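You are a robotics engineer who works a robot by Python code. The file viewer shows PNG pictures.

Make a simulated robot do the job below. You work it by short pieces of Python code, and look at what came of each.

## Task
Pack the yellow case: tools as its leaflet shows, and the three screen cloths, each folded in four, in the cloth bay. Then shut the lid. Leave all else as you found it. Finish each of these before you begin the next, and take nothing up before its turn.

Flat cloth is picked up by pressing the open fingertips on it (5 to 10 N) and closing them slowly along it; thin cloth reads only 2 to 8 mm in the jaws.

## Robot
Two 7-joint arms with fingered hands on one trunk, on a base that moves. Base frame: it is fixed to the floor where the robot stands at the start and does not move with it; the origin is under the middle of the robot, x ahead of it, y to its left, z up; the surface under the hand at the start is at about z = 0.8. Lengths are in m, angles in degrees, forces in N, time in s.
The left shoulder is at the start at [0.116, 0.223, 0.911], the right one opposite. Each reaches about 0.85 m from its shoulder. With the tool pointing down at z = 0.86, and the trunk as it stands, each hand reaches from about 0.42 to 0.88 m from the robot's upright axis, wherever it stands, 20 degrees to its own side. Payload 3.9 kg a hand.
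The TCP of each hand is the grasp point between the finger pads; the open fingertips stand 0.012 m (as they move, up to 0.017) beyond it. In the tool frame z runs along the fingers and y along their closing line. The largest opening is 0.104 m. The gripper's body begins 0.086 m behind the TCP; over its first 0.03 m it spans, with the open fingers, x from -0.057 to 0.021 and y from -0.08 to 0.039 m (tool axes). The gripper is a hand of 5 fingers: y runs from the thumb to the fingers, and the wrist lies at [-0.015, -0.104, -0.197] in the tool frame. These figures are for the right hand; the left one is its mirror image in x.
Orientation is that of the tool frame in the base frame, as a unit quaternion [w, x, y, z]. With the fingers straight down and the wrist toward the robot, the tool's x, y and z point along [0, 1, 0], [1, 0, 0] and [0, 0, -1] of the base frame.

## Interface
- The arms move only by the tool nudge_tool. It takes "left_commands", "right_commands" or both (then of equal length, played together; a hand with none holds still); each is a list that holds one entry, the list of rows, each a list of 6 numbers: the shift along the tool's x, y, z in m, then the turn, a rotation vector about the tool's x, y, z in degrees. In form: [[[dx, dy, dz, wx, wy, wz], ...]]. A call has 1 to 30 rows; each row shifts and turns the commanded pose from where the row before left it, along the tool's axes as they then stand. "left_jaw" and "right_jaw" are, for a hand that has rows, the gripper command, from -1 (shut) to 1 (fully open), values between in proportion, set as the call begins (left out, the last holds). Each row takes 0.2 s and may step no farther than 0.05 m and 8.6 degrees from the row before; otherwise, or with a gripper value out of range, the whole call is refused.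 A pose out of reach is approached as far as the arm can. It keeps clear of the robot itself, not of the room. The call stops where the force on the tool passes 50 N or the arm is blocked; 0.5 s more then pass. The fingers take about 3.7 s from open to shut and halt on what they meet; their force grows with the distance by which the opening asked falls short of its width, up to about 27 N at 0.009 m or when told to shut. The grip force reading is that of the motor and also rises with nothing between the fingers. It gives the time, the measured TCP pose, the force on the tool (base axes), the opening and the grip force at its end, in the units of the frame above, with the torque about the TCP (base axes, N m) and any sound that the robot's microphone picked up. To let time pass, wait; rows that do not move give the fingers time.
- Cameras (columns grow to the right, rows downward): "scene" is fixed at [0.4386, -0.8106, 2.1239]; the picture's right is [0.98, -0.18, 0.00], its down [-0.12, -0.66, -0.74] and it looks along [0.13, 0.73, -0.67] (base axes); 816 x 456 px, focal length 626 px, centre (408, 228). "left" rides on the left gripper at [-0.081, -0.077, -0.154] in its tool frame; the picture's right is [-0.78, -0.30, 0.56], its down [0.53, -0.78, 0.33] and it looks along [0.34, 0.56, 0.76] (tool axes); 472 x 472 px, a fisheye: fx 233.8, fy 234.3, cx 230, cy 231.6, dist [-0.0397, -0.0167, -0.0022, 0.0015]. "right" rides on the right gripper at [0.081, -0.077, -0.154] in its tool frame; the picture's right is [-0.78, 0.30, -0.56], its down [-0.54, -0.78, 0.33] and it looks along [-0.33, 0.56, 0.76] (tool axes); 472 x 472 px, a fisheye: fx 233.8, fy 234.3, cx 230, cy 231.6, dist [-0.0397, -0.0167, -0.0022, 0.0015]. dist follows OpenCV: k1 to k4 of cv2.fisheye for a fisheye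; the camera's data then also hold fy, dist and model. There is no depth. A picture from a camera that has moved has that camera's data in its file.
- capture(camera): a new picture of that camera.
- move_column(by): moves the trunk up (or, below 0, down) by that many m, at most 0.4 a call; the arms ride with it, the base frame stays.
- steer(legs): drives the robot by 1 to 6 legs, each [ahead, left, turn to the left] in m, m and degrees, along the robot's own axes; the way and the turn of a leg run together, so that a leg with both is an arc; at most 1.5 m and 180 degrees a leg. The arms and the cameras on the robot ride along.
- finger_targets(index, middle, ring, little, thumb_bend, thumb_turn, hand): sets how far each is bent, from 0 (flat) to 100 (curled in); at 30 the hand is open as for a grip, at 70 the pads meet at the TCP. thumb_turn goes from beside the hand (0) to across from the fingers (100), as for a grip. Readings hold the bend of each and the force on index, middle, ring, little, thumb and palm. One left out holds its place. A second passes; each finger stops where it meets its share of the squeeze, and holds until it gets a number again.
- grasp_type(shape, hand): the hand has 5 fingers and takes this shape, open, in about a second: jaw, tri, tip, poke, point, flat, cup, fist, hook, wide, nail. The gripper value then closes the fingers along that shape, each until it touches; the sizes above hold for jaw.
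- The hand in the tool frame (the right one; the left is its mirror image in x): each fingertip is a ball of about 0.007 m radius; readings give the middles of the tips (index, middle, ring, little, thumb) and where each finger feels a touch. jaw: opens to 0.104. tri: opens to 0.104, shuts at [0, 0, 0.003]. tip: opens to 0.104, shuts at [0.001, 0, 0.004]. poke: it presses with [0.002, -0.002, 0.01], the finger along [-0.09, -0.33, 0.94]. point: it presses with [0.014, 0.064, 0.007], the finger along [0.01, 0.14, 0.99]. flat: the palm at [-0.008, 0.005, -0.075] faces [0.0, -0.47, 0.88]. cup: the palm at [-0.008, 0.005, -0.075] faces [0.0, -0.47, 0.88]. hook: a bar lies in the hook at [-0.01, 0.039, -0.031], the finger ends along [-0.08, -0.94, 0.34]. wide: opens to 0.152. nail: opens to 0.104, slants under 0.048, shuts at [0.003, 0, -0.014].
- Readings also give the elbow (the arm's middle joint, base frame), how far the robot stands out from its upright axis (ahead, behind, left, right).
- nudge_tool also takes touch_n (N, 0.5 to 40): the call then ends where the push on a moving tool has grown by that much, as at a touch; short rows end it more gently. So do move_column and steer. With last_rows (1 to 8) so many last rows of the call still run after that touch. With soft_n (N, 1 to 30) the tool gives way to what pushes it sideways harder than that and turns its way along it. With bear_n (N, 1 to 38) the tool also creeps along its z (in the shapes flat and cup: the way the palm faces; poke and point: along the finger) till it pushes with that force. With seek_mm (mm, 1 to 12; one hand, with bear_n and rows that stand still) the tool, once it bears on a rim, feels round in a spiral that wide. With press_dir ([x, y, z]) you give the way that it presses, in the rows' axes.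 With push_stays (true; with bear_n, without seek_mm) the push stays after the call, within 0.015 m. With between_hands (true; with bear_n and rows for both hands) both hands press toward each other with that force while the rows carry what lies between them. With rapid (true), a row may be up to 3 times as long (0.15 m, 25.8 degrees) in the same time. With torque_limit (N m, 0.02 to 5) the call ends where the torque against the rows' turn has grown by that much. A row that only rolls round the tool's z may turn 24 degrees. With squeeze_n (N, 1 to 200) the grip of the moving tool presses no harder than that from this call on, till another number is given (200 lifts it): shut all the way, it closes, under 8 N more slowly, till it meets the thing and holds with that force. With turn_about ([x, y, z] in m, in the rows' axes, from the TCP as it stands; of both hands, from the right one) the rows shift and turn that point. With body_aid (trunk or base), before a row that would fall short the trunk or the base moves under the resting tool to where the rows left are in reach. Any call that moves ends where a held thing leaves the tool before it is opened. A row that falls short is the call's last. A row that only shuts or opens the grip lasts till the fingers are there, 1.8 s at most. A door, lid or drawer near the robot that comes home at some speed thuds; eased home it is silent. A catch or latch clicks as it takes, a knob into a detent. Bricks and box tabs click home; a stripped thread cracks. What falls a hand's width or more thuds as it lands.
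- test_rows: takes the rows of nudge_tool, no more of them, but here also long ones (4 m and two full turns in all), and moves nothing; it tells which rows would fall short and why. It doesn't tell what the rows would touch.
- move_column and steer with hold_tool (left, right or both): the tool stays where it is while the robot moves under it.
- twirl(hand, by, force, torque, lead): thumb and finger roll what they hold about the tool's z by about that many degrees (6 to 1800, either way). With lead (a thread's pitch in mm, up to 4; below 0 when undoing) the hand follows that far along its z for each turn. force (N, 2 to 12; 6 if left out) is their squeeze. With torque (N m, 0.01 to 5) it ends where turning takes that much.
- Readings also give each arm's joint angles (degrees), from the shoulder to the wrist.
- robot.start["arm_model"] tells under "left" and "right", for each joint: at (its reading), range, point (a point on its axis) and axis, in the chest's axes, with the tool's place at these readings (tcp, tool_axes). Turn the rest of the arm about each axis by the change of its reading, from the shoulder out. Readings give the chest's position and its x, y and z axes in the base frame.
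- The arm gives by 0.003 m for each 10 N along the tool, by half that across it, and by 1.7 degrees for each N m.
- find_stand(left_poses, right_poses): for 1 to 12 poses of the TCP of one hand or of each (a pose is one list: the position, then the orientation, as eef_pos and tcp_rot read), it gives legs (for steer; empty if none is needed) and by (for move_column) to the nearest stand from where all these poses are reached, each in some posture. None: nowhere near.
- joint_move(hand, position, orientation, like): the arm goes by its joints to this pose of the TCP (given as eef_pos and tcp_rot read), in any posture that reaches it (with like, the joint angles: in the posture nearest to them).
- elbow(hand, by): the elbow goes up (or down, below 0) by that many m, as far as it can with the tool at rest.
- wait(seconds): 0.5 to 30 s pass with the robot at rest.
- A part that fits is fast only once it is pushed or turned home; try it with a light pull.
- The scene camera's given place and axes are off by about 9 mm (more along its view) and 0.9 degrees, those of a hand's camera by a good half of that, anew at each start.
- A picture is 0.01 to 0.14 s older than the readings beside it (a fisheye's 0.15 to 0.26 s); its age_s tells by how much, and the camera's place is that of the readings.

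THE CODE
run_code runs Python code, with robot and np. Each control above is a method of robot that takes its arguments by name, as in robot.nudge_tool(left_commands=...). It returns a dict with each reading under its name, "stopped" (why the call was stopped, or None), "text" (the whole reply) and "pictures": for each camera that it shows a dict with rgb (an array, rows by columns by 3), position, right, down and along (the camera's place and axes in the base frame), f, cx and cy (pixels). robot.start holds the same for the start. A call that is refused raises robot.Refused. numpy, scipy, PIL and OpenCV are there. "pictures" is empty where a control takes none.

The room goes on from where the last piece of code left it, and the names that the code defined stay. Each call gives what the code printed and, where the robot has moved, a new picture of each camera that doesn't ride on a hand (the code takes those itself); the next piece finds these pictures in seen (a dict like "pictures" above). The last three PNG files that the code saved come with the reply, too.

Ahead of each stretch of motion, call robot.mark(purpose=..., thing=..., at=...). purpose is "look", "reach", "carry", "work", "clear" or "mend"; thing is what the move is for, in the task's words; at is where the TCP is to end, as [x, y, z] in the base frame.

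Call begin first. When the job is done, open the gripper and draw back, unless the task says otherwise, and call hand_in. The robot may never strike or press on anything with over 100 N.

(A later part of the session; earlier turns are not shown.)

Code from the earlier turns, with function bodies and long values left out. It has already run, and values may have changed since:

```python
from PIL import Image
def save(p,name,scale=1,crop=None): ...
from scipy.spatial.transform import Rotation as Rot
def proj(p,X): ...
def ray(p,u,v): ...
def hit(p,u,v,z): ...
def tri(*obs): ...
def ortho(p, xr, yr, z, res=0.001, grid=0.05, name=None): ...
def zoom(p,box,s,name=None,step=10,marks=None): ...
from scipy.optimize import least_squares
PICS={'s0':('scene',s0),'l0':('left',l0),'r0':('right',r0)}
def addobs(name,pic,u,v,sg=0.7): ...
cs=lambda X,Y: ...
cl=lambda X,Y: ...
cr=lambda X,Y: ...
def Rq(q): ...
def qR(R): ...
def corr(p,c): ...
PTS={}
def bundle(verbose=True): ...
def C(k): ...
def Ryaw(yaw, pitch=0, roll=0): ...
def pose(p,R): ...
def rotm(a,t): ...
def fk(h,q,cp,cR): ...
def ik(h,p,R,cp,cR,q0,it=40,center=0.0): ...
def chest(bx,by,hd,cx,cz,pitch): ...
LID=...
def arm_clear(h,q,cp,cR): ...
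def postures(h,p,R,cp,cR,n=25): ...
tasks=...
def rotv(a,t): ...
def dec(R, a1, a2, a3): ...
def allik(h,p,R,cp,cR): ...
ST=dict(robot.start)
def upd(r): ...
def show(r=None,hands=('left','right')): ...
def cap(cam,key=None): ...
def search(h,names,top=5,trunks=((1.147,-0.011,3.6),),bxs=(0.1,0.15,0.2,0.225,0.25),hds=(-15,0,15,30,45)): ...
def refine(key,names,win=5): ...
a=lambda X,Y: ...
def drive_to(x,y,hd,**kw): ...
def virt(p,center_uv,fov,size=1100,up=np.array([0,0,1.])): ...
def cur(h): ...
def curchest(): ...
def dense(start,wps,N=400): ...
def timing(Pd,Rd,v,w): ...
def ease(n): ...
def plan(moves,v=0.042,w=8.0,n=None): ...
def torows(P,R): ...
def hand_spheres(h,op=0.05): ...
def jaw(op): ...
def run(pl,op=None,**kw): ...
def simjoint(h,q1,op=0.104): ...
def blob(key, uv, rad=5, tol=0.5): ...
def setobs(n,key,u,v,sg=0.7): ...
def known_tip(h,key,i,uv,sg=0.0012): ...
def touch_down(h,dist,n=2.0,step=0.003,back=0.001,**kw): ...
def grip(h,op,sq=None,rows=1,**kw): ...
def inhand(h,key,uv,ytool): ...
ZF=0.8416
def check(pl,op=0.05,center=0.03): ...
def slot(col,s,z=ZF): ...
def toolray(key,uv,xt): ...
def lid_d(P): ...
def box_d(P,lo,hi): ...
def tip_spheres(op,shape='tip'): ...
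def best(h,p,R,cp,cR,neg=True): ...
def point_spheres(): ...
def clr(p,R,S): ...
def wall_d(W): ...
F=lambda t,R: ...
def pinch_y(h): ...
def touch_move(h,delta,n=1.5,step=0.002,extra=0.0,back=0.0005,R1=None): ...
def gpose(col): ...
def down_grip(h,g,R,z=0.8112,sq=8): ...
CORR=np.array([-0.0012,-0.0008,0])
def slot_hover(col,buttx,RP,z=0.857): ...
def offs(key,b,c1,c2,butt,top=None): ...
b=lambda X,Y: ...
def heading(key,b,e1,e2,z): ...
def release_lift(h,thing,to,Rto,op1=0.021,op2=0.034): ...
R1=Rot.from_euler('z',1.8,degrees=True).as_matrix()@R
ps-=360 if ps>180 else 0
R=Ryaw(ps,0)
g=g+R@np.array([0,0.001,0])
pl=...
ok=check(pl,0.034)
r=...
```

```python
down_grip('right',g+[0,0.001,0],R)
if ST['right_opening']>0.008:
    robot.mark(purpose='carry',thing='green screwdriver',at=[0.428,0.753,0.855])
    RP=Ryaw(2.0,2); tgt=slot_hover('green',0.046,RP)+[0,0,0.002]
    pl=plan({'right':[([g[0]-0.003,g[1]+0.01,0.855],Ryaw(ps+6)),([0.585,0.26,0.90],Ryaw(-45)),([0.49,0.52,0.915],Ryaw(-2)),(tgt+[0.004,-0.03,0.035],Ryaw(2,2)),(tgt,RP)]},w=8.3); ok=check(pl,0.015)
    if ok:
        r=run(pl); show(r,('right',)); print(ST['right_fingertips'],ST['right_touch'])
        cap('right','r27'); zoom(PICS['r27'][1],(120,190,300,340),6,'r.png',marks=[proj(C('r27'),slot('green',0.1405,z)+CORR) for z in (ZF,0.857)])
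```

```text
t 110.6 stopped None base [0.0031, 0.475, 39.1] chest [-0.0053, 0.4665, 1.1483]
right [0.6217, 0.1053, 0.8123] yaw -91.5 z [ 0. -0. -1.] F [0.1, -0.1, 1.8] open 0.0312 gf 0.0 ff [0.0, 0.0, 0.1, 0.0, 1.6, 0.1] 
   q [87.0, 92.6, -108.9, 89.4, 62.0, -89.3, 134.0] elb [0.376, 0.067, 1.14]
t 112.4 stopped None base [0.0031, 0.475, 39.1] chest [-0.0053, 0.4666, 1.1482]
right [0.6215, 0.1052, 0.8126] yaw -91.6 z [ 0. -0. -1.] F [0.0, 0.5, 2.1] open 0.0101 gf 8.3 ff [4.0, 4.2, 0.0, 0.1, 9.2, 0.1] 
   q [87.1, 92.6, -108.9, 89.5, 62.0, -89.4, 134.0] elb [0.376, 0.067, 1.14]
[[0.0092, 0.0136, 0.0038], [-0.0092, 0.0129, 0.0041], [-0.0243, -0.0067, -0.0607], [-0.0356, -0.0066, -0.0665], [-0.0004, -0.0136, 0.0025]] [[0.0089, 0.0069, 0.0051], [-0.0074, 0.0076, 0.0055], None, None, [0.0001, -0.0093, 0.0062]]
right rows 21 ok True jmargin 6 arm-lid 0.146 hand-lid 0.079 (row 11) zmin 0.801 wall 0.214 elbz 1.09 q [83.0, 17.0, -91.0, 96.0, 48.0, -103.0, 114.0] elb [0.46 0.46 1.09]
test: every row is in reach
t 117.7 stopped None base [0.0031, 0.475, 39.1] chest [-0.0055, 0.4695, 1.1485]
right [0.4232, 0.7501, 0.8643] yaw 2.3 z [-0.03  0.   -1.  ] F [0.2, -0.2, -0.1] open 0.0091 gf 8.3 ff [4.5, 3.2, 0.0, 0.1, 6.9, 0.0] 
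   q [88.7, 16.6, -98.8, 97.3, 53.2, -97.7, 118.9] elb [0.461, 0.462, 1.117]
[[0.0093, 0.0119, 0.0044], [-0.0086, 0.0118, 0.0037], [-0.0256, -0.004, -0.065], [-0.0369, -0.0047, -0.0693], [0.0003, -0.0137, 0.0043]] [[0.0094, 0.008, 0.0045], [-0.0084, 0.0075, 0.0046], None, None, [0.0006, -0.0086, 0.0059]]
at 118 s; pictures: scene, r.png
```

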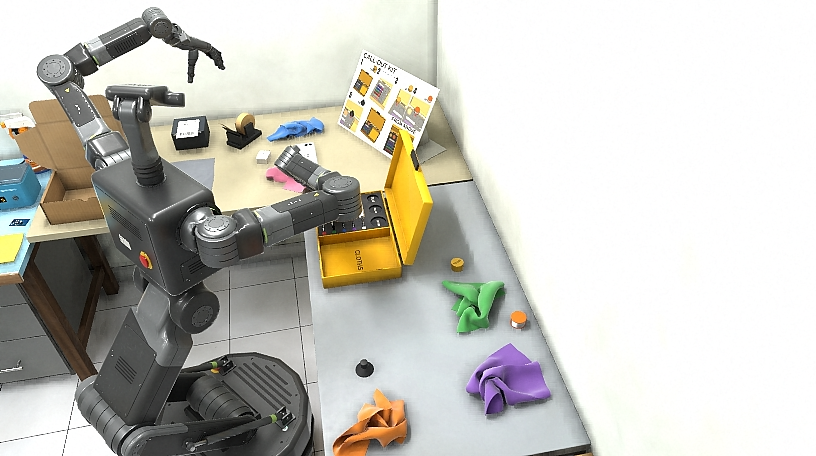

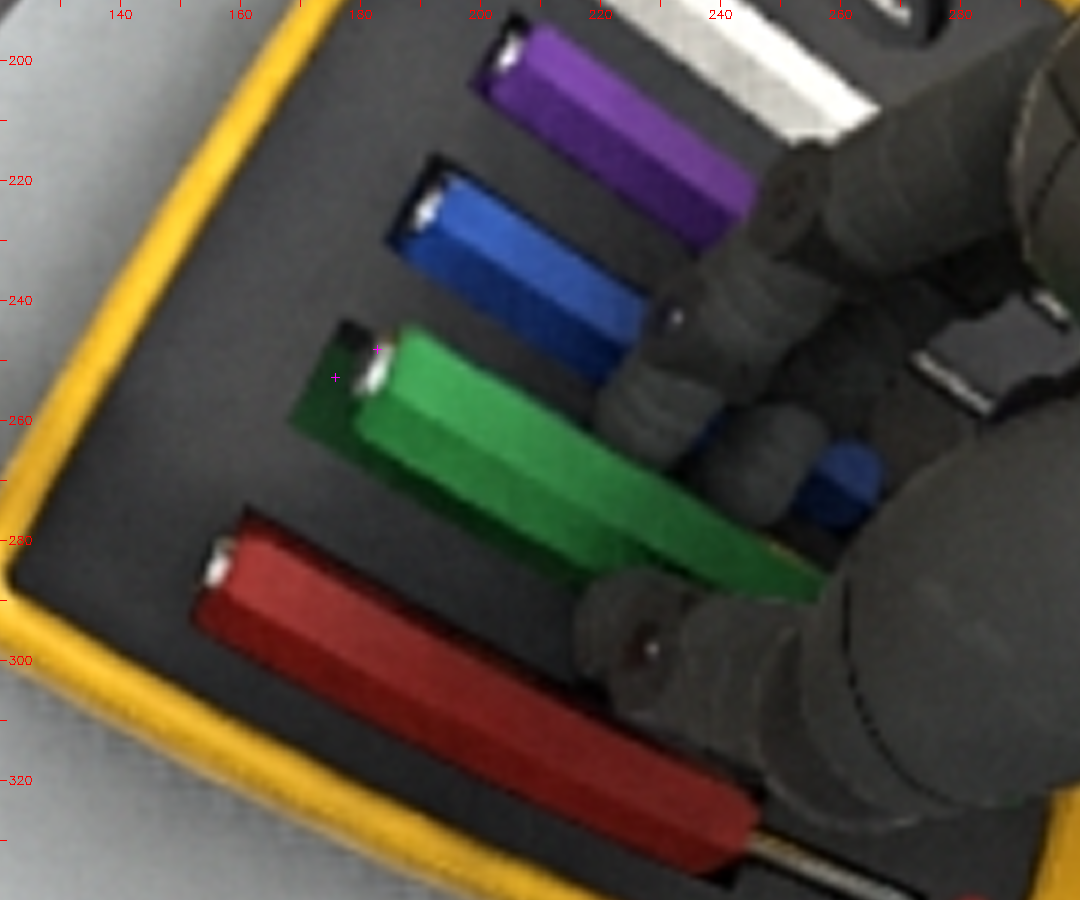

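```python
d=offs('r27',b,(343,316),(287,423),(380,375))
hd=heading('r27',b,((420,328),(820,578)),((360,437),(590,563)),0.858)
dy=float(np.clip(91.2-hd,-1.5,1.5))*0.7
p,R=cur('right'); R1=Rot.from_euler('z',dy,degrees=True).as_matrix()@R
r=touch_move('right',[d[0]+np.radians(dy)*0.044,d[1],-0.005],extra=0.010,R1=R1); show(r,('right',))
release_lift('right','green screwdriver',[0.445,0.71,0.915],Ryaw(6,2),op1=0.019)
cap('right','r28'); zoom(PICS['r28'][1],(70,130,310,370),5,'r.png')
```

```text
slot end [0.4231 0.7994 0.8416] w 0.0179 butt in hand [ 0.0447 -0.0009  0.006 ] world [0.4203 0.7948 0.8584] shift [0.0029 0.0014]
heading [91.3 93.4]
t 120.0 stopped stopped in row 9 (right hand): the force on the tool changed by as much as was asked; the commanded pose now lies on the row's line, as far along as the tool got base [0.0031, 0.475, 39.1] chest [-0.0055, 0.4694, 1.1485]
right [0.4257, 0.7512, 0.8525] yaw 1.3 z [-0.03 -0.   -1.  ] F [0.2, 0.0, 0.6] open 0.0091 gf 8.0 ff [5.2, 3.4, 0.0, 0.1, 7.0, 0.0] 
   q [87.4, 16.1, -99.2, 95.7, 52.3, -97.2, 119.3] elb [0.459, 0.464, 1.11]
t 121.1 stopped None base [0.0031, 0.475, 39.1] chest [-0.0055, 0.4695, 1.1485]
right [0.4257, 0.7505, 0.8525] yaw 1.3 z [-0.03 -0.   -1.  ] F [-0.1, -0.2, 0.5] open 0.0172 gf 0.1 ff [0.4, 0.1, 0.0, 0.1, 0.1, 0.0] 
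   q [87.4, 16.2, -99.2, 95.9, 52.3, -97.3, 119.4] elb [0.459, 0.464, 1.11]
at 122 s; pictures: scene, r.png
```

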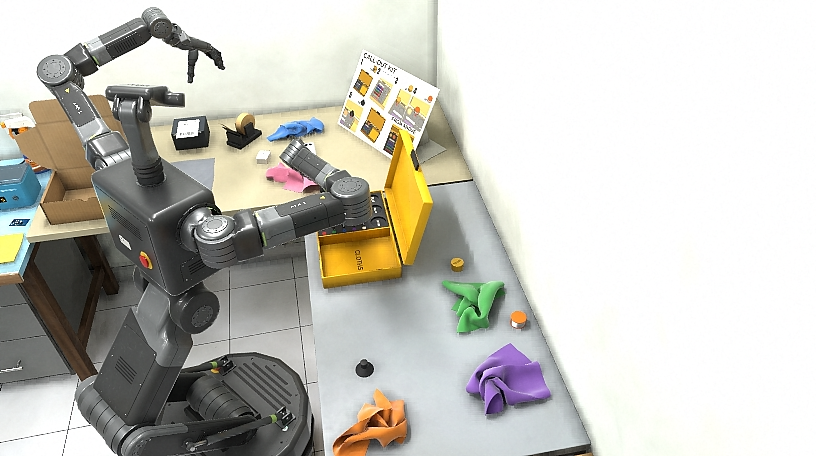

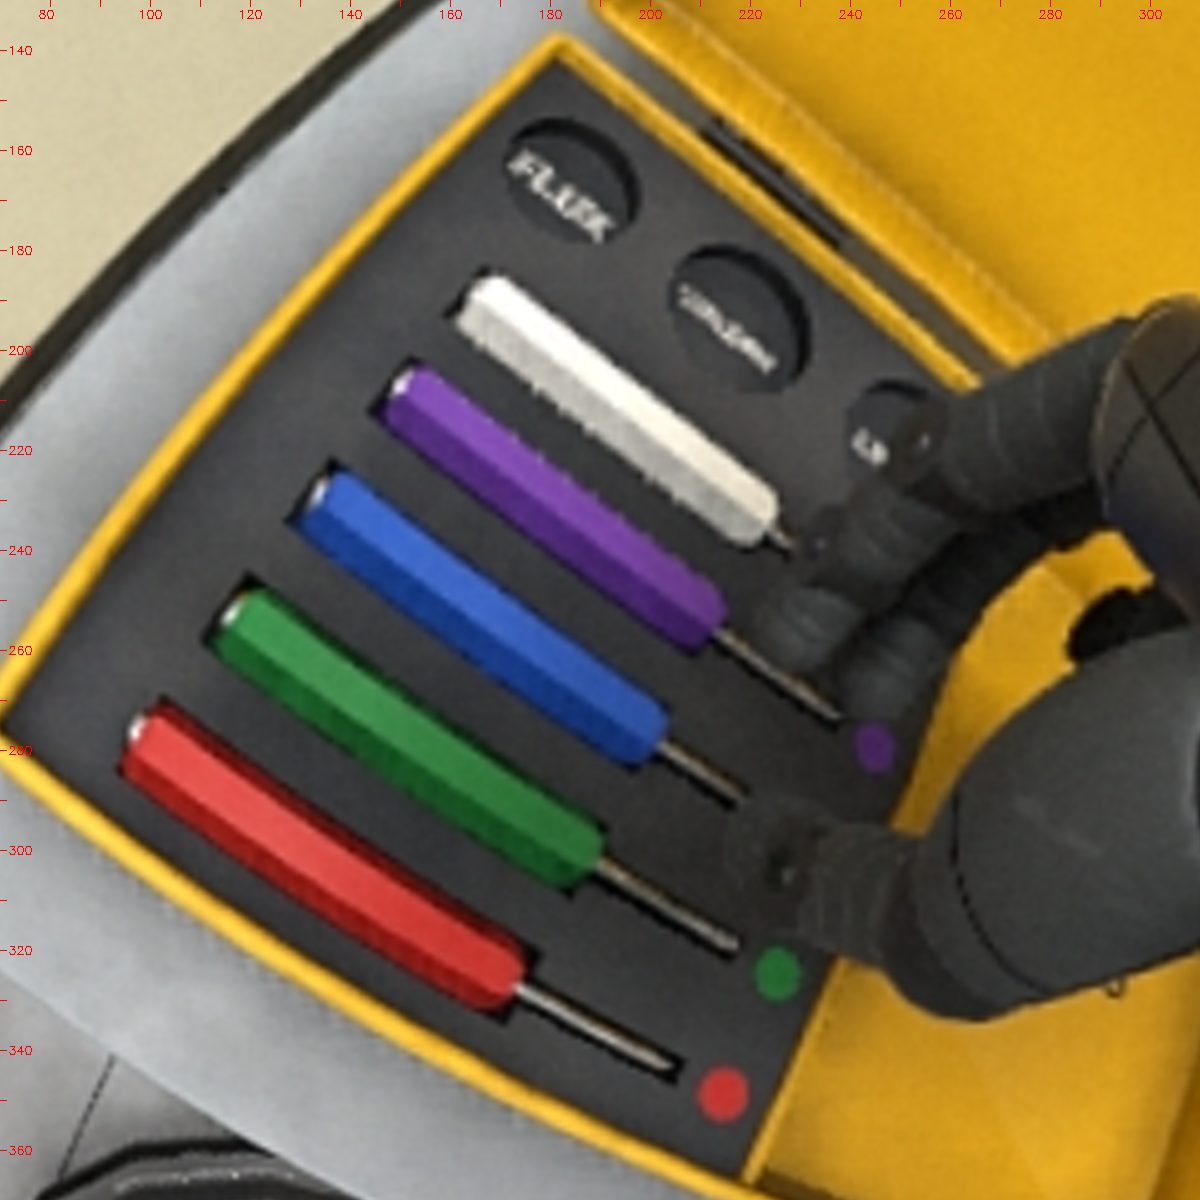

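```python
tasks.update({'flux':([0.773,0.4736,0.82],Ryaw(80)),'p1':([0.564,0.7985,0.86],Ryaw(45)),'solder':([0.887,0.239,0.82],Ryaw(85,0,25)),'solder0':([0.887,0.239,0.82],Ryaw(-15,-15,0)),'p2':([0.565,0.742,0.86],Ryaw(70,0,25)),'cup':([0.463,0.16,0.83],Ryaw(100)),'p3':([0.5665,0.681,0.87],Ryaw(45))})
print(tasks['solder'][1][:,2].round(2))
search('right',['flux','p1','solder','solder0','p2','cup','p3'],8,bxs=(0.08,0.11,0.14),hds=(30,39))
```

```text
[-0.42  0.04 -0.91]
right ['flux', 'p1', 'solder', 'solder0', 'p2', 'cup', 'p3']
   [-1.0, 0.14, 0.6, 39.0, 1.147] [40.0, 23.0, -1.0]
   [-1.0, 0.14, 0.6, 30.0, 1.147] [40.0, 30.0, -1.0]
   [-1.0, 0.14, 0.55, 39.0, 1.147] [40.0, 29.0, -1.0]
   [-1.0, 0.14, 0.55, 30.0, 1.147] [40.0, 35.0, -1.0]
   [-1.0, 0.14, 0.5, 39.0, 1.147] [40.0, 32.0, -1.0]
   [-1.0, 0.14, 0.5, 30.0, 1.147] [40.0, 35.0, -1.0]
   [-1.0, 0.14, 0.45, 39.0, 1.147] [40.0, 34.0, -1.0]
   [-1.0, 0.14, 0.45, 30.0, 1.147] [40.0, 29.0, -1.0]
at 122 s; pictures: none, as the robot has not moved
```

```python
tasks.update({'solder':([0.887,0.239,0.82],Ryaw(85,0,-25)),'p2':([0.565,0.742,0.86],Ryaw(70,0,-25))})
search('right',['flux','p1','solder','solder0','p2','cup','p3'],8,bxs=(0.08,0.11,0.14),hds=(30,39))
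```

```text
right ['flux', 'p1', 'solder', 'solder0', 'p2', 'cup', 'p3']
   [24.7, 0.11, 0.5, 30.0, 1.147] [40.0, 38.0, 37.0, 65.0, 40.0, 25.0, 32.0]
   [24.5, 0.08, 0.45, 30.0, 1.147] [40.0, 31.0, 24.0, 63.0, 38.0, 28.0, 45.0]
   [23.5, 0.14, 0.5, 30.0, 1.147] [40.0, 35.0, 52.0, 58.0, 35.0, 23.0, 27.0]
   [23.5, 0.11, 0.45, 30.0, 1.147] [40.0, 30.0, 45.0, 61.0, 37.0, 24.0, 40.0]
   [22.9, 0.11, 0.55, 30.0, 1.147] [40.0, 38.0, 24.0, 68.0, 31.0, 23.0, 24.0]
   [22.8, 0.11, 0.5, 39.0, 1.147] [40.0, 36.0, 47.0, 60.0, 32.0, 23.0, 24.0]
   [22.8, 0.11, 0.45, 39.0, 1.147] [40.0, 38.0, 53.0, 58.0, 38.0, 23.0, 32.0]
   [20.8, 0.08, 0.4, 39.0, 1.147] [40.0, 34.0, 46.0, 60.0, 41.0, 21.0, 46.0]
at 122 s; pictures: none, as the robot has not moved
```

```python
robot.mark(purpose='reach',thing='flux tin',at=[0.773,0.474,0.822])
r=drive_to(0.105,0.465,36); show(r,('right',))
gf=np.array([0.7727,0.4736]); R=Ryaw(80,0)
pl=plan({'right':[([0.545,0.50,0.925],Ryaw(35)),([0.66,0.375,0.915],Ryaw(68)),([0.765,0.43,0.885],Ryaw(80)),([gf[0],gf[1],0.845],R)]}); ok=check(pl,0.052)
St=tip_spheres(0.052,'tri'); c=np.array([clr(p,R_,St) for p,R_ in zip(*pl['right'])]); print(c.min(0).round(3))
if ok and c[:,[0,1,4]].min()>0.015:
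    r=run(pl,op=0.052); show(r,('right',)); print(r['right_fingertips'])
    cap('right','r29'); zoom(PICS['r29'][1],(120,170,340,380),5,'r.png',marks=[proj(C('r29'),PTS['flux_top'])])
```

```text
t 124.3 stopped None base [0.1039, 0.4651, 35.8] chest [0.0948, 0.4596, 1.1483]
right [0.5575, 0.6751, 0.9154] yaw 2.9 z [-0.04 -0.   -1.  ] F [0.3, -0.3, 0.3] open 0.02 gf 0.1 ff [0.1, 0.0, 0.0, 0.0, 0.0, 0.0] 
   q [93.7, 26.3, -95.6, 106.8, 56.5, -98.7, 112.7] elb [0.578, 0.375, 1.146]
right rows 15 ok True jmargin 2 arm-lid 0.068 hand-lid 0.014 (row 7) zmin 0.833 wall 0.113 elbz 1.11 q [82.0, 63.0, -92.0, 74.0, 115.0, -48.0, -46.0] elb [0.55 0.16 1.11]
test: every row is in reach
[0.016 0.068 0.03  0.046 0.095]
t 128.4 stopped None base [0.1038, 0.4651, 35.8] chest [0.0962, 0.4582, 1.1473]
right [0.7731, 0.4735, 0.8447] yaw 80.1 z [ 0.  0. -1.] F [0.0, -0.3, 0.1] open 0.0512 gf 0.0 ff [0.1, 0.1, 0.0, 0.0, 0.0, 0.0] 
   q [88.6, 63.2, -101.9, 74.8, 119.9, -44.6, -47.7] elb [0.558, 0.167, 1.127]
[[0.0096, 0.0328, 0.0031], [-0.009, 0.0325, 0.0044], [-0.0252, -0.0065, -0.0561], [-0.0375, -0.0078, -0.0619], [-0.0003, -0.0342, 0.0026]]
at 128 s; pictures: scene, r.png
```

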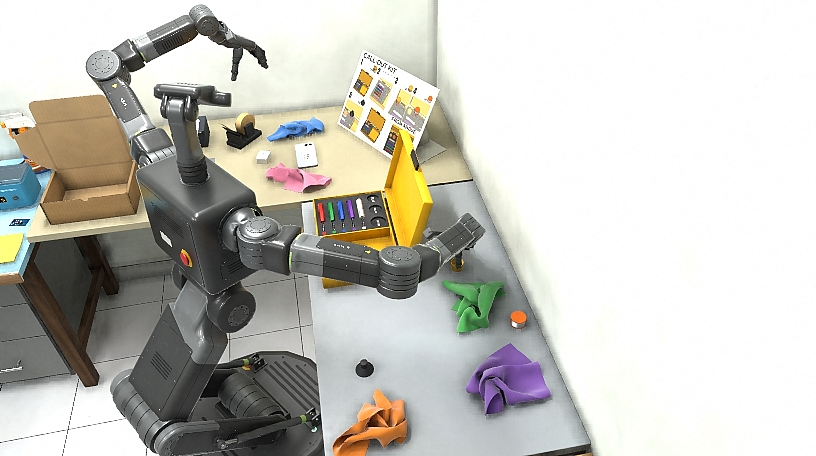

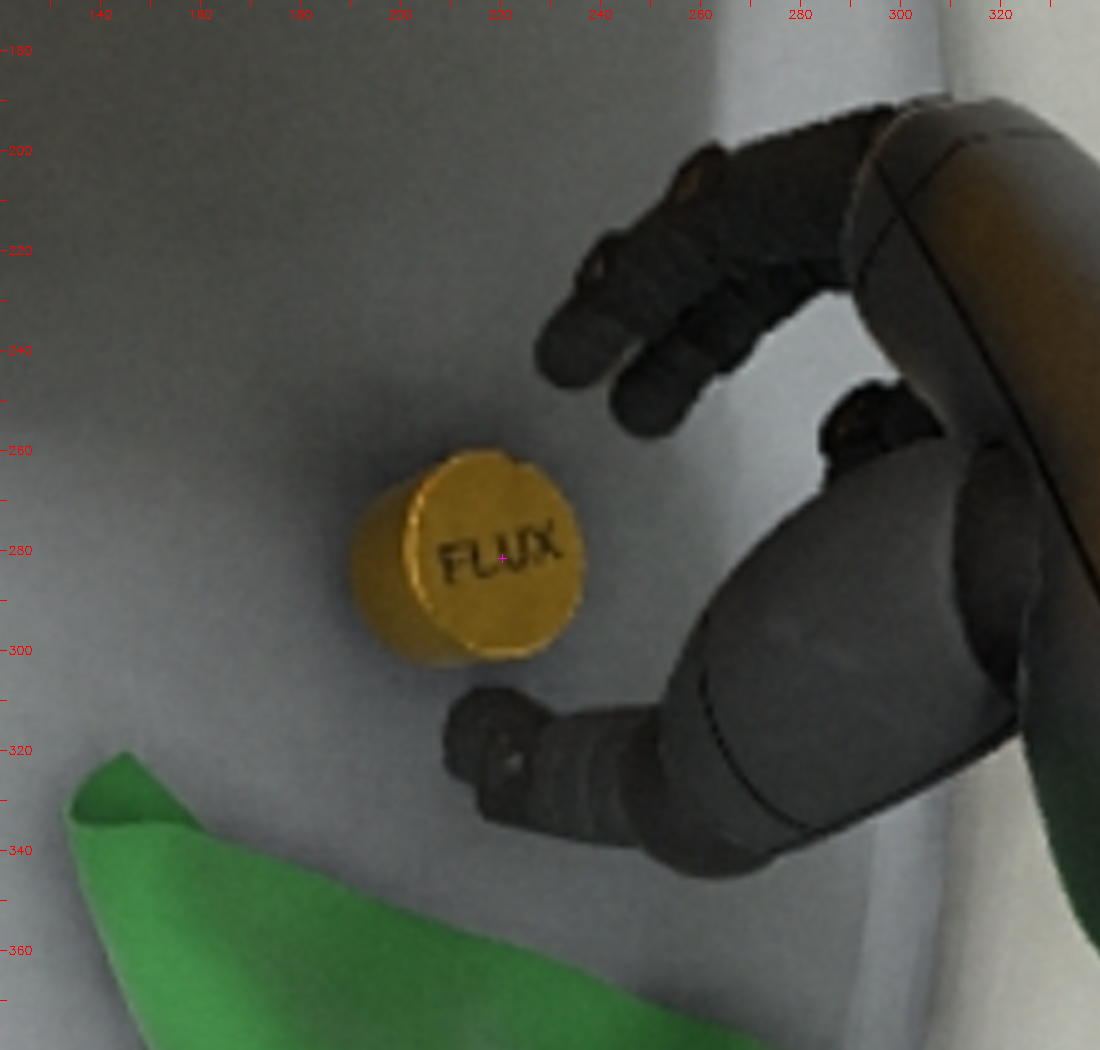

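```python
c0=hit(C('r29'),120+495/5,170+555/5,0.823); print(c0)
def lid_hollow(P):
    d=np.atleast_2d(P)-LID['o']; a=np.stack([d@LID['u'],d@LID['w'],d@LID['n']],1); L,W,T=LID['L'],LID['W'],LID['T']; t=0.004
    B=[([0,0,T-t],[L,W,T]),([0,0,0],[t,W,T]),([L-t,0,0],[L,W,T]),([0,0,0],[L,t,T]),([0,W-t,0],[L,W,T]),([L,0.145,0.008],[L+0.025,0.225,0.02])]
    return np.min([box_d(a,lo,hi) for lo,hi in B],0)
cp,cR=curchest(); St=tip_spheres(0.042,'tri')
for yaw in (0,15,30,45,70,90):
    for pitch in (0,-6):
        R_=Ryaw(yaw,pitch); p=np.array([0.5635,0.7985,0.853]); W=p+St[:,:3]@R_.T
        print(yaw,pitch,round((lid_hollow(W)-St[:,3]).min(),3),best('right',p,R_,cp,cR))
r=run(plan({'right':[([c0[0],c0[1],0.821],R)]},v=0.012)); r=grip('right',0,6); show(r,('right',)); print(r['right_fingertips'],r['right_touch'])
```

```text
[0.77222718 0.47418668 0.823     ]
0 0 0.003 (np.float64(25.52874559490644), ([91, 3, -104, 73, 56, -88, 111], [0.52, 0.49, 1.12], np.float64(0.106)))
0 -6 0.007 (np.float64(23.866356625224626), ([91, 1, -107, 75, 53, -91, 116], [0.52, 0.5, 1.13], np.float64(0.112)))
15 0 0.002 (np.float64(31.425525728497547), ([88, 8, -99, 80, 49, -84, 99], [0.54, 0.47, 1.11], np.float64(0.085)))
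15 -6 0.006 (np.float64(30.182086958970544), ([89, 8, -103, 83, 44, -85, 104], [0.54, 0.47, 1.11], np.float64(0.088)))
30 0 0.003 (np.float64(36.47649789498993), ([87, 13, -97, 84, 47, -75, 86], [0.55, 0.44, 1.1], np.float64(0.073)))
30 -6 0.006 (np.float64(36.70434675920694), ([88, 14, -101, 88, 40, -75, 93], [0.55, 0.44, 1.11], np.float64(0.074)))
45 0 0.004 (np.float64(39.273665754719104), ([93, 16, -107, 86, 53, -60, 77], [0.56, 0.43, 1.14], np.float64(0.081)))
45 -6 0.008 (np.float64(39.33219510675769), ([92, 18, -107, 91, 43, -60, 84], [0.56, 0.42, 1.13], np.float64(0.079)))
70 0 0.005 (np.float64(34.50426061368317), ([95, 20, -109, 84, 67, -41, 44], [0.57, 0.41, 1.15], np.float64(0.069)))
70 -6 0.009 (np.float64(35.30005650397581), ([95, 23, -111, 89, 55, -37, 55], [0.57, 0.39, 1.14], np.float64(0.071)))
90 0 -0.005 (np.float64(16.37689674876623), ([106, 14, -130, 78, 116, -22, -4], [0.55, 0.43, 1.2], np.float64(0.033)))
90 -6 -0.004 (np.float64(14.995435101655769), ([107, 17, -132, 82, 113, -13, -2], [0.56, 0.42, 1.2], np.float64(0.03)))
t 131.0 stopped None base [0.1038, 0.4651, 35.8] chest [0.0961, 0.4582, 1.1473]
right [0.7718, 0.4737, 0.8211] yaw 79.6 z [-0.  0. -1.] F [0.1, -0.1, 0.2] open 0.0307 gf 4.4 ff [1.7, 2.3, 0.0, 0.1, 3.6, 0.0] 
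   q [85.3, 62.3, -101.5, 73.7, 120.3, -42.1, -48.9] elb [0.559, 0.171, 1.117]
[[0.0079, 0.021, 0.0044], [-0.0084, 0.022, 0.0038], [-0.0252, -0.0079, -0.0605], [-0.0358, -0.0068, -0.0668], [-0.0002, -0.0248, 0.0027]] [[0.0059, 0.016, 0.0045], [-0.0064, 0.0169, 0.0037], None, None, [0.0003, -0.0188, 0.0026]]
at 131 s; pictures: scene
```

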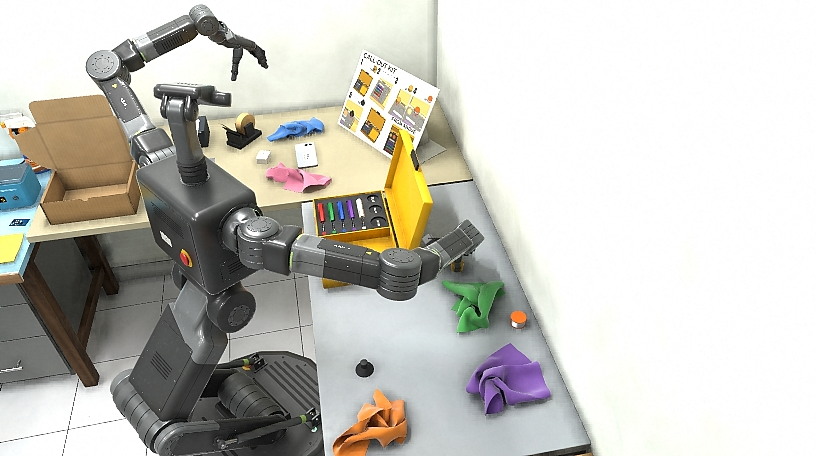

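```python
robot.mark(purpose='carry',thing='flux tin',at=[0.564,0.799,0.853])
RP=Ryaw(18,-2)
pl=plan({'right':[([0.77,0.465,0.86],Ryaw(80)),([0.745,0.39,0.90],Ryaw(75)),([0.635,0.355,0.92],Ryaw(62)),([0.54,0.50,0.925],Ryaw(38)),([0.545,0.75,0.905],Ryaw(20,-2)),([0.563,0.7985,0.872],RP)]}); ok=check(pl,0.034)
St=tip_spheres(0.034,'tri'); c=np.array([(lid_hollow(p+St[:,:3]@R_.T)-St[:,3]).min() for p,R_ in zip(*pl['right'])]); print(c.round(3))
if ok and c.min()>0.006:
    r=run(pl); show(r,('right',)); print(r['right_fingertips'],r['right_touch'])
    cap('right','r30'); zoom(PICS['r30'][1],(140,200,320,350),6,'r.png')
```

```text
right rows 20 ok False jmargin 2 arm-lid 0.068 hand-lid -0.000 (row 20) zmin 0.809 wall 0.115 elbz 1.09 q [83.0, 10.0, -90.0, 83.0, 41.0, -88.0, 93.0] elb [0.54 0.46 1.09]
test: every row is in reach
[0.03  0.033 0.051 0.066 0.064 0.056 0.053 0.056 0.044 0.035 0.035 0.037
 0.052 0.063 0.063 0.062 0.061 0.059 0.05  0.025 0.013]
t 136.2 stopped None base [0.1038, 0.4651, 35.8] chest [0.0951, 0.4603, 1.1483]
right [0.5625, 0.798, 0.8703] yaw 18.5 z [ 0.03  0.   -1.  ] F [0.0, -0.2, -0.3] open 0.0312 gf 6.0 ff [2.1, 3.0, 0.0, 0.0, 5.2, 0.0] 
   q [89.4, 10.0, -99.2, 83.3, 47.8, -83.1, 97.4] elb [0.544, 0.461, 1.12]
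[[0.0079, 0.0203, 0.0045], [-0.0092, 0.021, 0.0034], [-0.0254, -0.0041, -0.0653], [-0.037, -0.0052, -0.0709], [-0.0002, -0.0248, 0.0027]] [[0.0056, 0.0158, 0.0042], [-0.0069, 0.0163, 0.0047], None, None, [0.0003, -0.0187, 0.0026]]
at 136 s; pictures: scene, r.png
```

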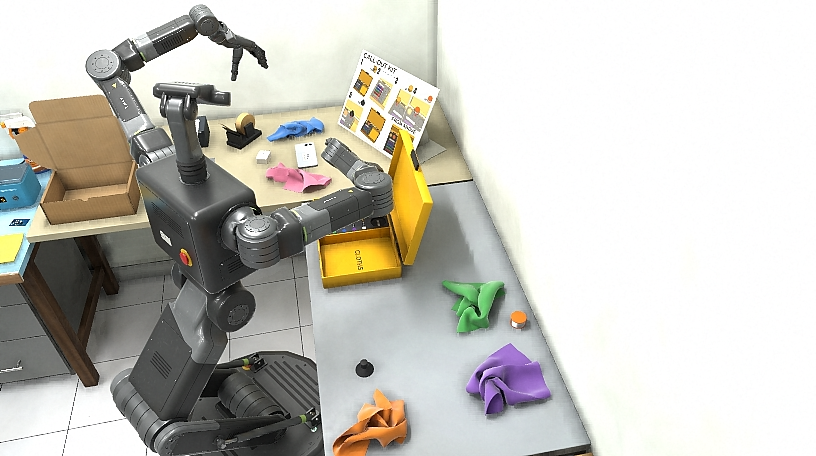

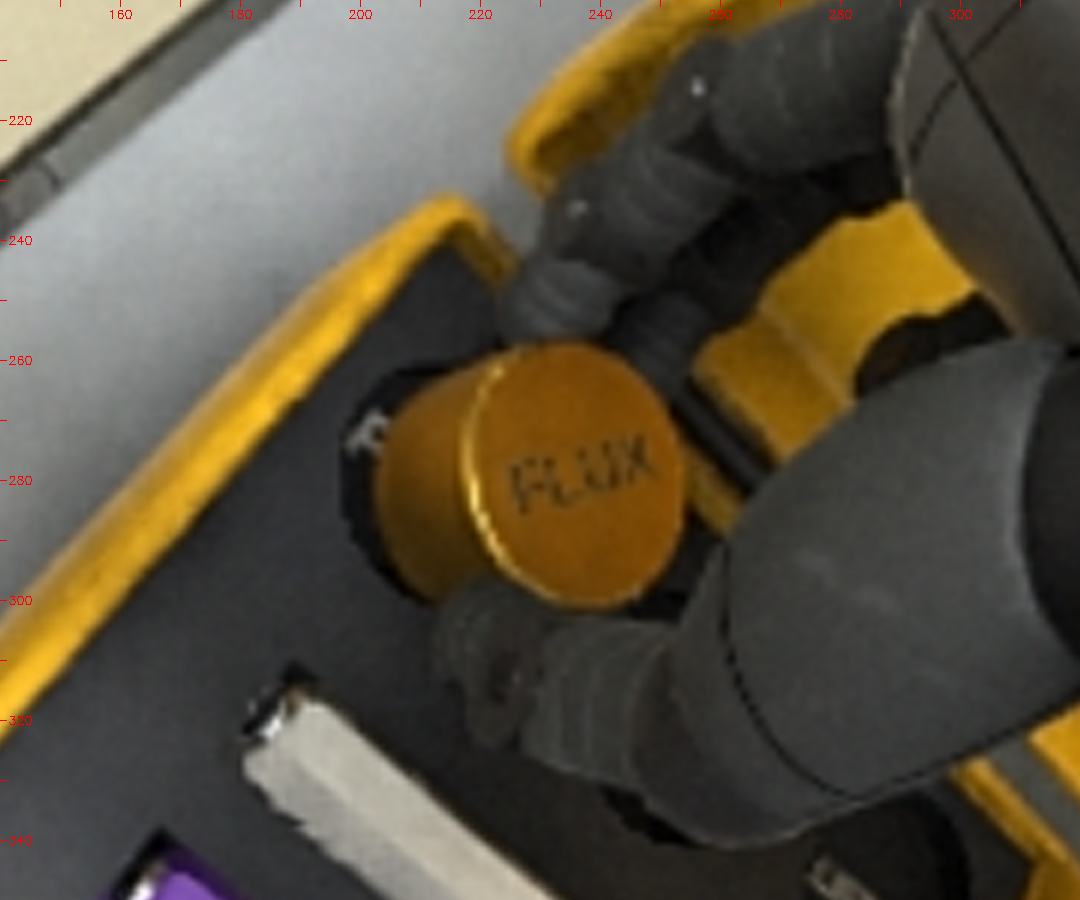

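```python
def circ(key,b,pts,z,r=None):
    P=np.array([hit(C(key),*b(*q),z)[:2] for q in pts]); c0=P.mean(0)
    p=cur('right')[0][:2]
    s=least_squares(lambda x:np.linalg.norm(P-x[:2],axis=1)-(r if r else x[2]),np.r_[p,0.02]); 
    print('circle',s.x.round(4),'res',np.abs(s.fun).max().round(4)); return s.x[:2]
b=lambda X,Y:(140+X/6,200+Y/6); p,R=cur('right')
pk=circ('r30',b,[(432,365),(380,378),(347,420),(338,480),(352,540),(390,583),(430,605)],ZF,0.019)
tb=circ('r30',b,[(440,381),(397,413),(375,480),(385,545),(425,593)],p[2]-0.021,0.0168)
tt=circ('r30',b,[(560,340),(490,368),(462,450),(485,550),(590,608),(665,555),(686,480),(655,385)],p[2]+0.002)
print(p+R@np.array([0,-0.001,0.021]), pk-tb)
```

```text
circle [0.5646 0.8001 0.02  ] res 0.0003
circle [0.5619 0.7986 0.02  ] res 0.0006
circle [0.5626 0.7967 0.0185] res 0.001
[0.56226543 0.79773886 0.84927913] [0.00271756 0.00152146]
at 136 s; pictures: none, as the robot has not moved
```

```python
r=touch_move('right',[0.0022,0.0016,-0.005],extra=0.018); show(r,('right',)); print(r['right_fingertips'],r['right_touch'])
cap('right','r31'); zoom(PICS['r31'][1],(140,200,320,350),6,'r.png')
```

```text
t 138.6 stopped None base [0.1038, 0.4651, 35.8] chest [0.095, 0.4602, 1.1483]
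right [0.5638, 0.8, 0.8603] yaw 18.5 z [ 0.03  0.   -1.  ] F [-0.2, -0.1, 0.6] open 0.0283 gf 6.1 ff [2.0, 3.9, 0.0, 0.1, 5.6, 0.0] 
   q [88.2, 9.5, -99.4, 82.0, 46.9, -82.2, 97.3] elb [0.542, 0.463, 1.113]
[[0.0098, 0.0215, 0.0042], [-0.008, 0.0217, 0.004], [-0.0254, -0.0041, -0.0653], [-0.037, -0.0052, -0.0709], [-0.0002, -0.0248, 0.0027]] [[0.0065, 0.0169, 0.0039], [-0.0057, 0.0168, 0.0037], None, None, [-0.0012, -0.0188, 0.0025]]
at 139 s; pictures: scene, r.png
```

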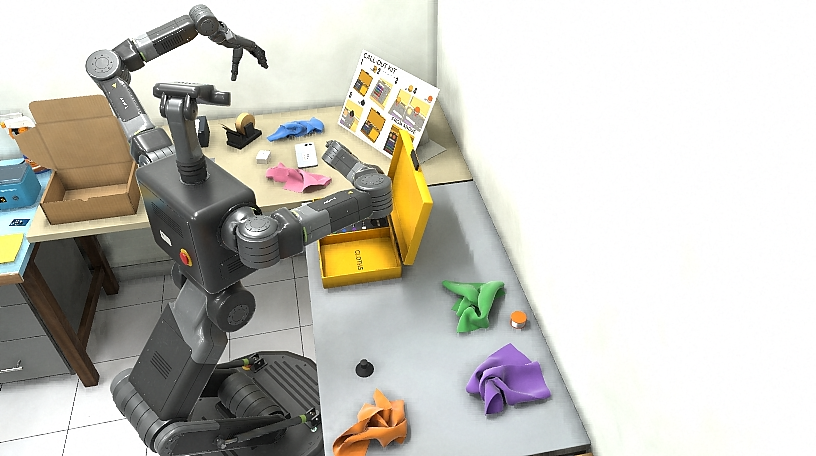

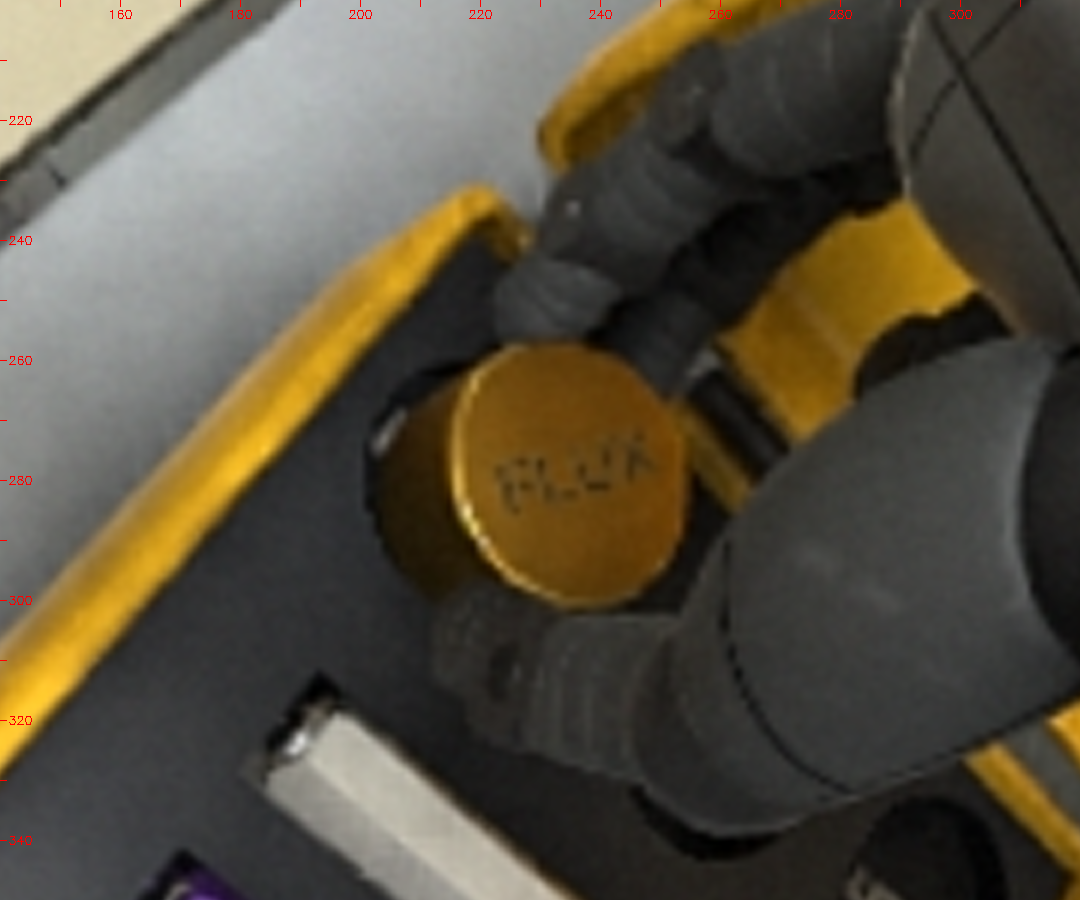

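```python
p,R=cur('right')
pk=circ('r31',b,[(480,356),(420,375),(380,412),(364,465),(372,520),(395,565)],ZF,0.019)
pk2=circ('r31',b,[(480,356),(420,375),(380,412),(364,465),(372,520),(395,565)],ZF)
tb=circ('r31',b,[(455,378),(405,420),(381,475),(388,535),(420,590)],0.838,0.0172)
tt=circ('r31',b,[(550,341),(485,368),(452,450),(480,550),(580,608),(665,560),(690,480),(655,385)],p[2]+0.002)
print(p+R@np.array([0,-0.001,0.004]))
b8=lambda X,Y:(100+X/5,150+Y/5)
Pk={}
im=ortho(C('r22'),(0.535,0.595),(0.70,0.83),ZF,res=0.00012,grid=0.005); im2=ortho(C('r8'),(0.535,0.595),(0.70,0.83),ZF,res=0.00012,grid=0.005)
Image.fromarray(np.vstack([im,im2])).save('o.png')
```

```text
circle [0.5637 0.8011 0.02  ] res 0.0007
circle [0.5641 0.8001 0.0199] res 0.0006
circle [0.5646 0.7988 0.02  ] res 0.0011
circle [0.5636 0.7987 0.019 ] res 0.0011
[0.56298802 0.79969363 0.85626927]
at 139 s; pictures: o.png
```

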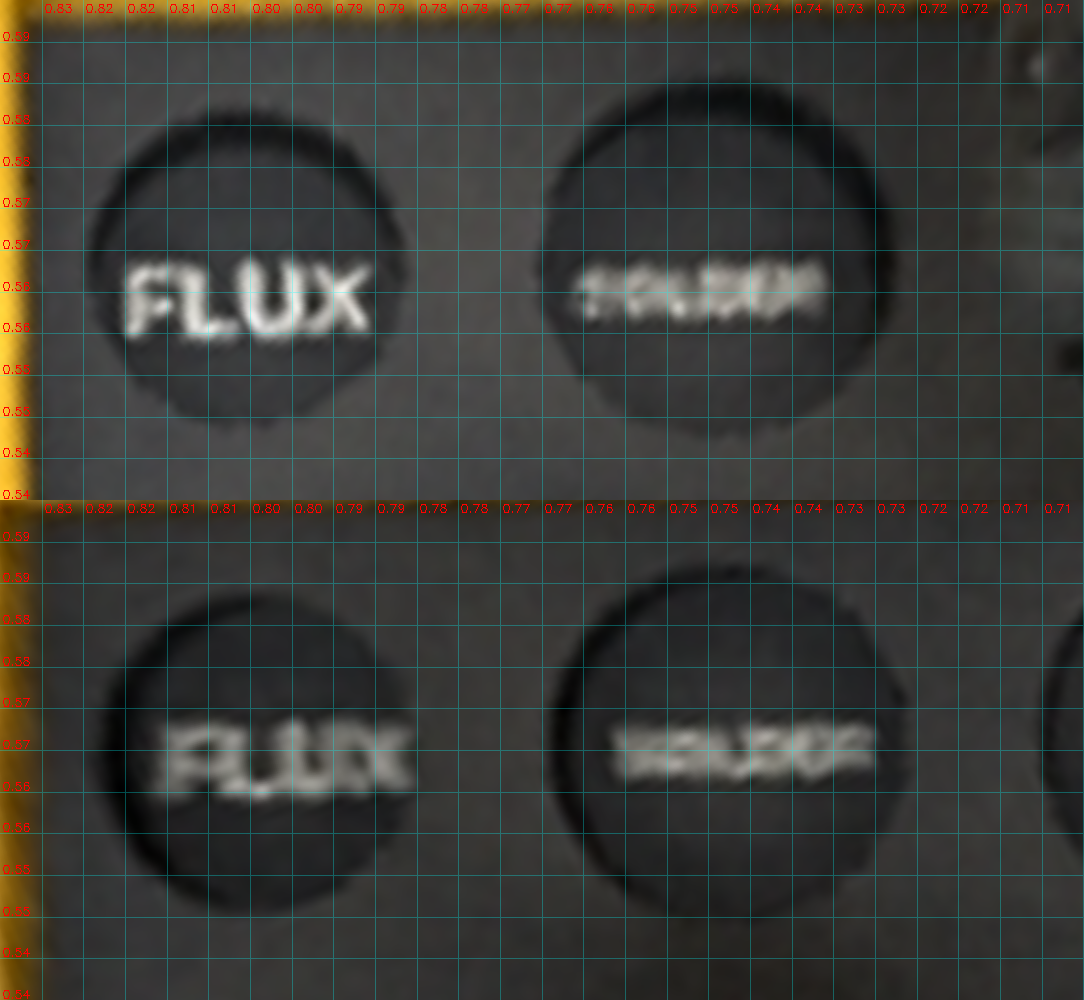

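```python
p,R=cur('right')
rows=[list(map(float,R.T@np.array([0.0,0.002,0.0005])))+[0,0,0]]+[list(map(float,R.T@np.array([0,0,-0.0018])))+[0,0,0]]*6
r=upd(robot.nudge_tool(right_commands=[rows],touch_n=2.0)); show(r,('right',)); print(r['right_fingertips'],r['right_touch'])
cap('right','r32'); zoom(PICS['r32'][1],(140,200,320,350),6,'r.png')
```

```text
t 140.6 stopped stopped in row 7 (right hand): the force on the tool changed by as much as was asked; the commanded pose now lies on the row's line, as far along as the tool got base [0.1038, 0.4651, 35.8] chest [0.0953, 0.4604, 1.1483]
right [0.5645, 0.8018, 0.8537] yaw 18.5 z [ 0.03  0.   -1.  ] F [0.2, -0.3, 0.1] open 0.0296 gf 5.8 ff [2.5, 3.1, 0.1, 0.0, 5.2, 0.1] 
   q [87.4, 9.2, -99.5, 81.2, 46.2, -81.7, 97.2] elb [0.54, 0.464, 1.109]
[[0.0098, 0.0215, 0.0042], [-0.008, 0.0217, 0.004], [-0.0254, -0.0041, -0.0653], [-0.037, -0.0052, -0.0709], [0.0016, -0.0251, 0.0033]] [[0.0073, 0.0159, 0.0041], [-0.0061, 0.0173, 0.0037], None, None, [0.0001, -0.019, 0.0028]]
at 141 s; pictures: scene, r.png
```

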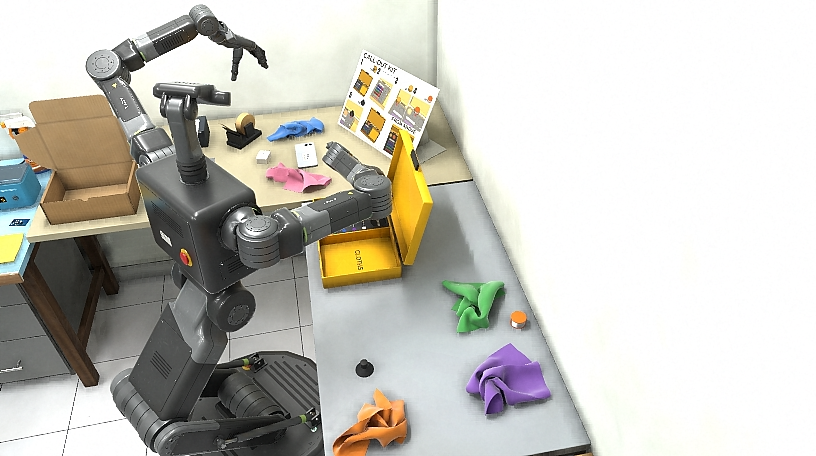

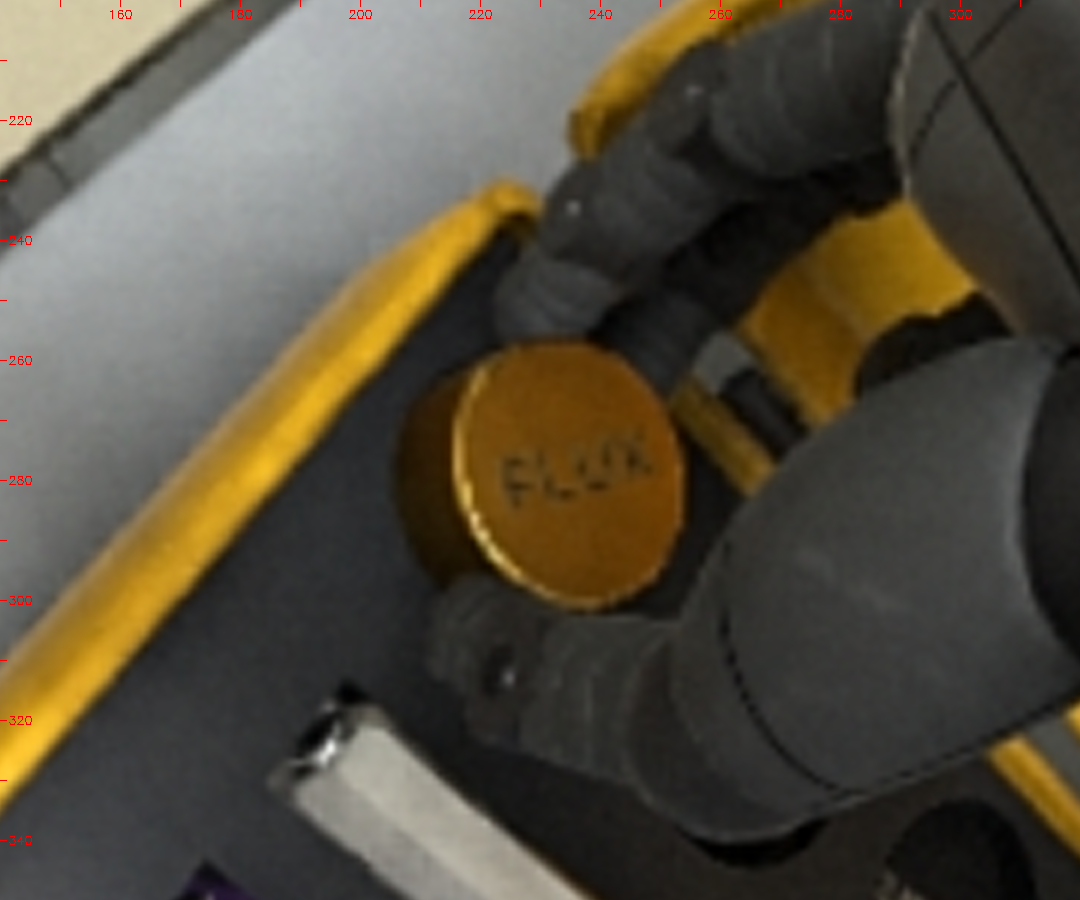

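```python
robot.mark(purpose='clear',thing='flux tin',at=[0.555,0.79,0.895])
r=grip('right',0.038); show(r,('right',))
p,R=cur('right'); r=run(plan({'right':[(p+[-0.001,0,0.018],R),([0.55,0.785,0.895],Ryaw(19,-2))]},v=0.03))
cap('right','r33'); zoom(PICS['r33'][1],(140,200,320,350),6,'a.png')
robot.mark(purpose='reach',thing='solder spool',at=[0.887,0.239,0.822])
RS=Ryaw(88,0,-20)
pl=plan({'right':[([0.535,0.52,0.93],Ryaw(38)),([0.63,0.33,0.925],Ryaw(60,0,-5)),([0.78,0.25,0.905],Ryaw(80,0,-16)),([0.855,0.24,0.875],RS)]}); ok=check(pl,0.056)
St=tip_spheres(0.056,'tri'); c=np.array([clr(p,R_,St)+((lid_hollow(p+St[:,:3]@R_.T)-St[:,3]).min(),) for p,R_ in zip(*pl['right'])]); print(c.min(0).round(3))
if ok and c[:,[4,5]].min()>0.012:
    r=run(pl,op=0.056); show(r,('right',)); print(r['right_fingertips'])
    cap('right','r34'); zoom(PICS['r34'][1],(120,150,380,420),4,'r.png',marks=[proj(C('r34'),PTS['solder_top'])])
```

```text
t 142.0 stopped None base [0.1038, 0.4651, 35.8] chest [0.0948, 0.4602, 1.1483]
right [0.564, 0.8019, 0.8541] yaw 18.5 z [ 0.04  0.   -1.  ] F [-1.0, -0.2, 1.2] open 0.0372 gf 0.2 ff [0.0, 1.4, 0.0, 0.1, 0.0, 0.0] 
   q [87.4, 9.1, -99.5, 81.1, 46.2, -81.8, 97.2] elb [0.54, 0.464, 1.109]
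right rows 20 ok False jmargin 2 arm-lid 0.078 hand-lid 0.013 (row 0) zmin 0.861 wall 0.046 elbz 1.13 q [84.0, 80.0, -94.0, 58.0, 134.0, -55.0, -98.0] elb [0.51 0.09 1.13]
test: every row is in reach
[0.019 0.05  0.167 0.073 0.038 0.03 ]
t 148.2 stopped None base [0.1038, 0.4651, 35.8] chest [0.0958, 0.4571, 1.1485]
right [0.8571, 0.2417, 0.8722] yaw 88.1 z [ 0.34 -0.01 -0.94] F [0.0, 0.0, -0.1] open 0.0546 gf 0.1 ff [0.1, 0.0, 0.0, 0.1, 0.0, 0.0] 
   q [90.3, 79.0, -104.1, 57.5, 138.5, -53.4, -99.5] elb [0.511, 0.09, 1.137]
[[0.0091, 0.0352, 0.0039], [-0.0079, 0.0351, 0.0031], [-0.0254, -0.0072, -0.0549], [-0.0369, -0.008, -0.0618], [-0.0004, -0.0358, 0.0027]]
at 148 s; pictures: scene, a.png, r.png
```

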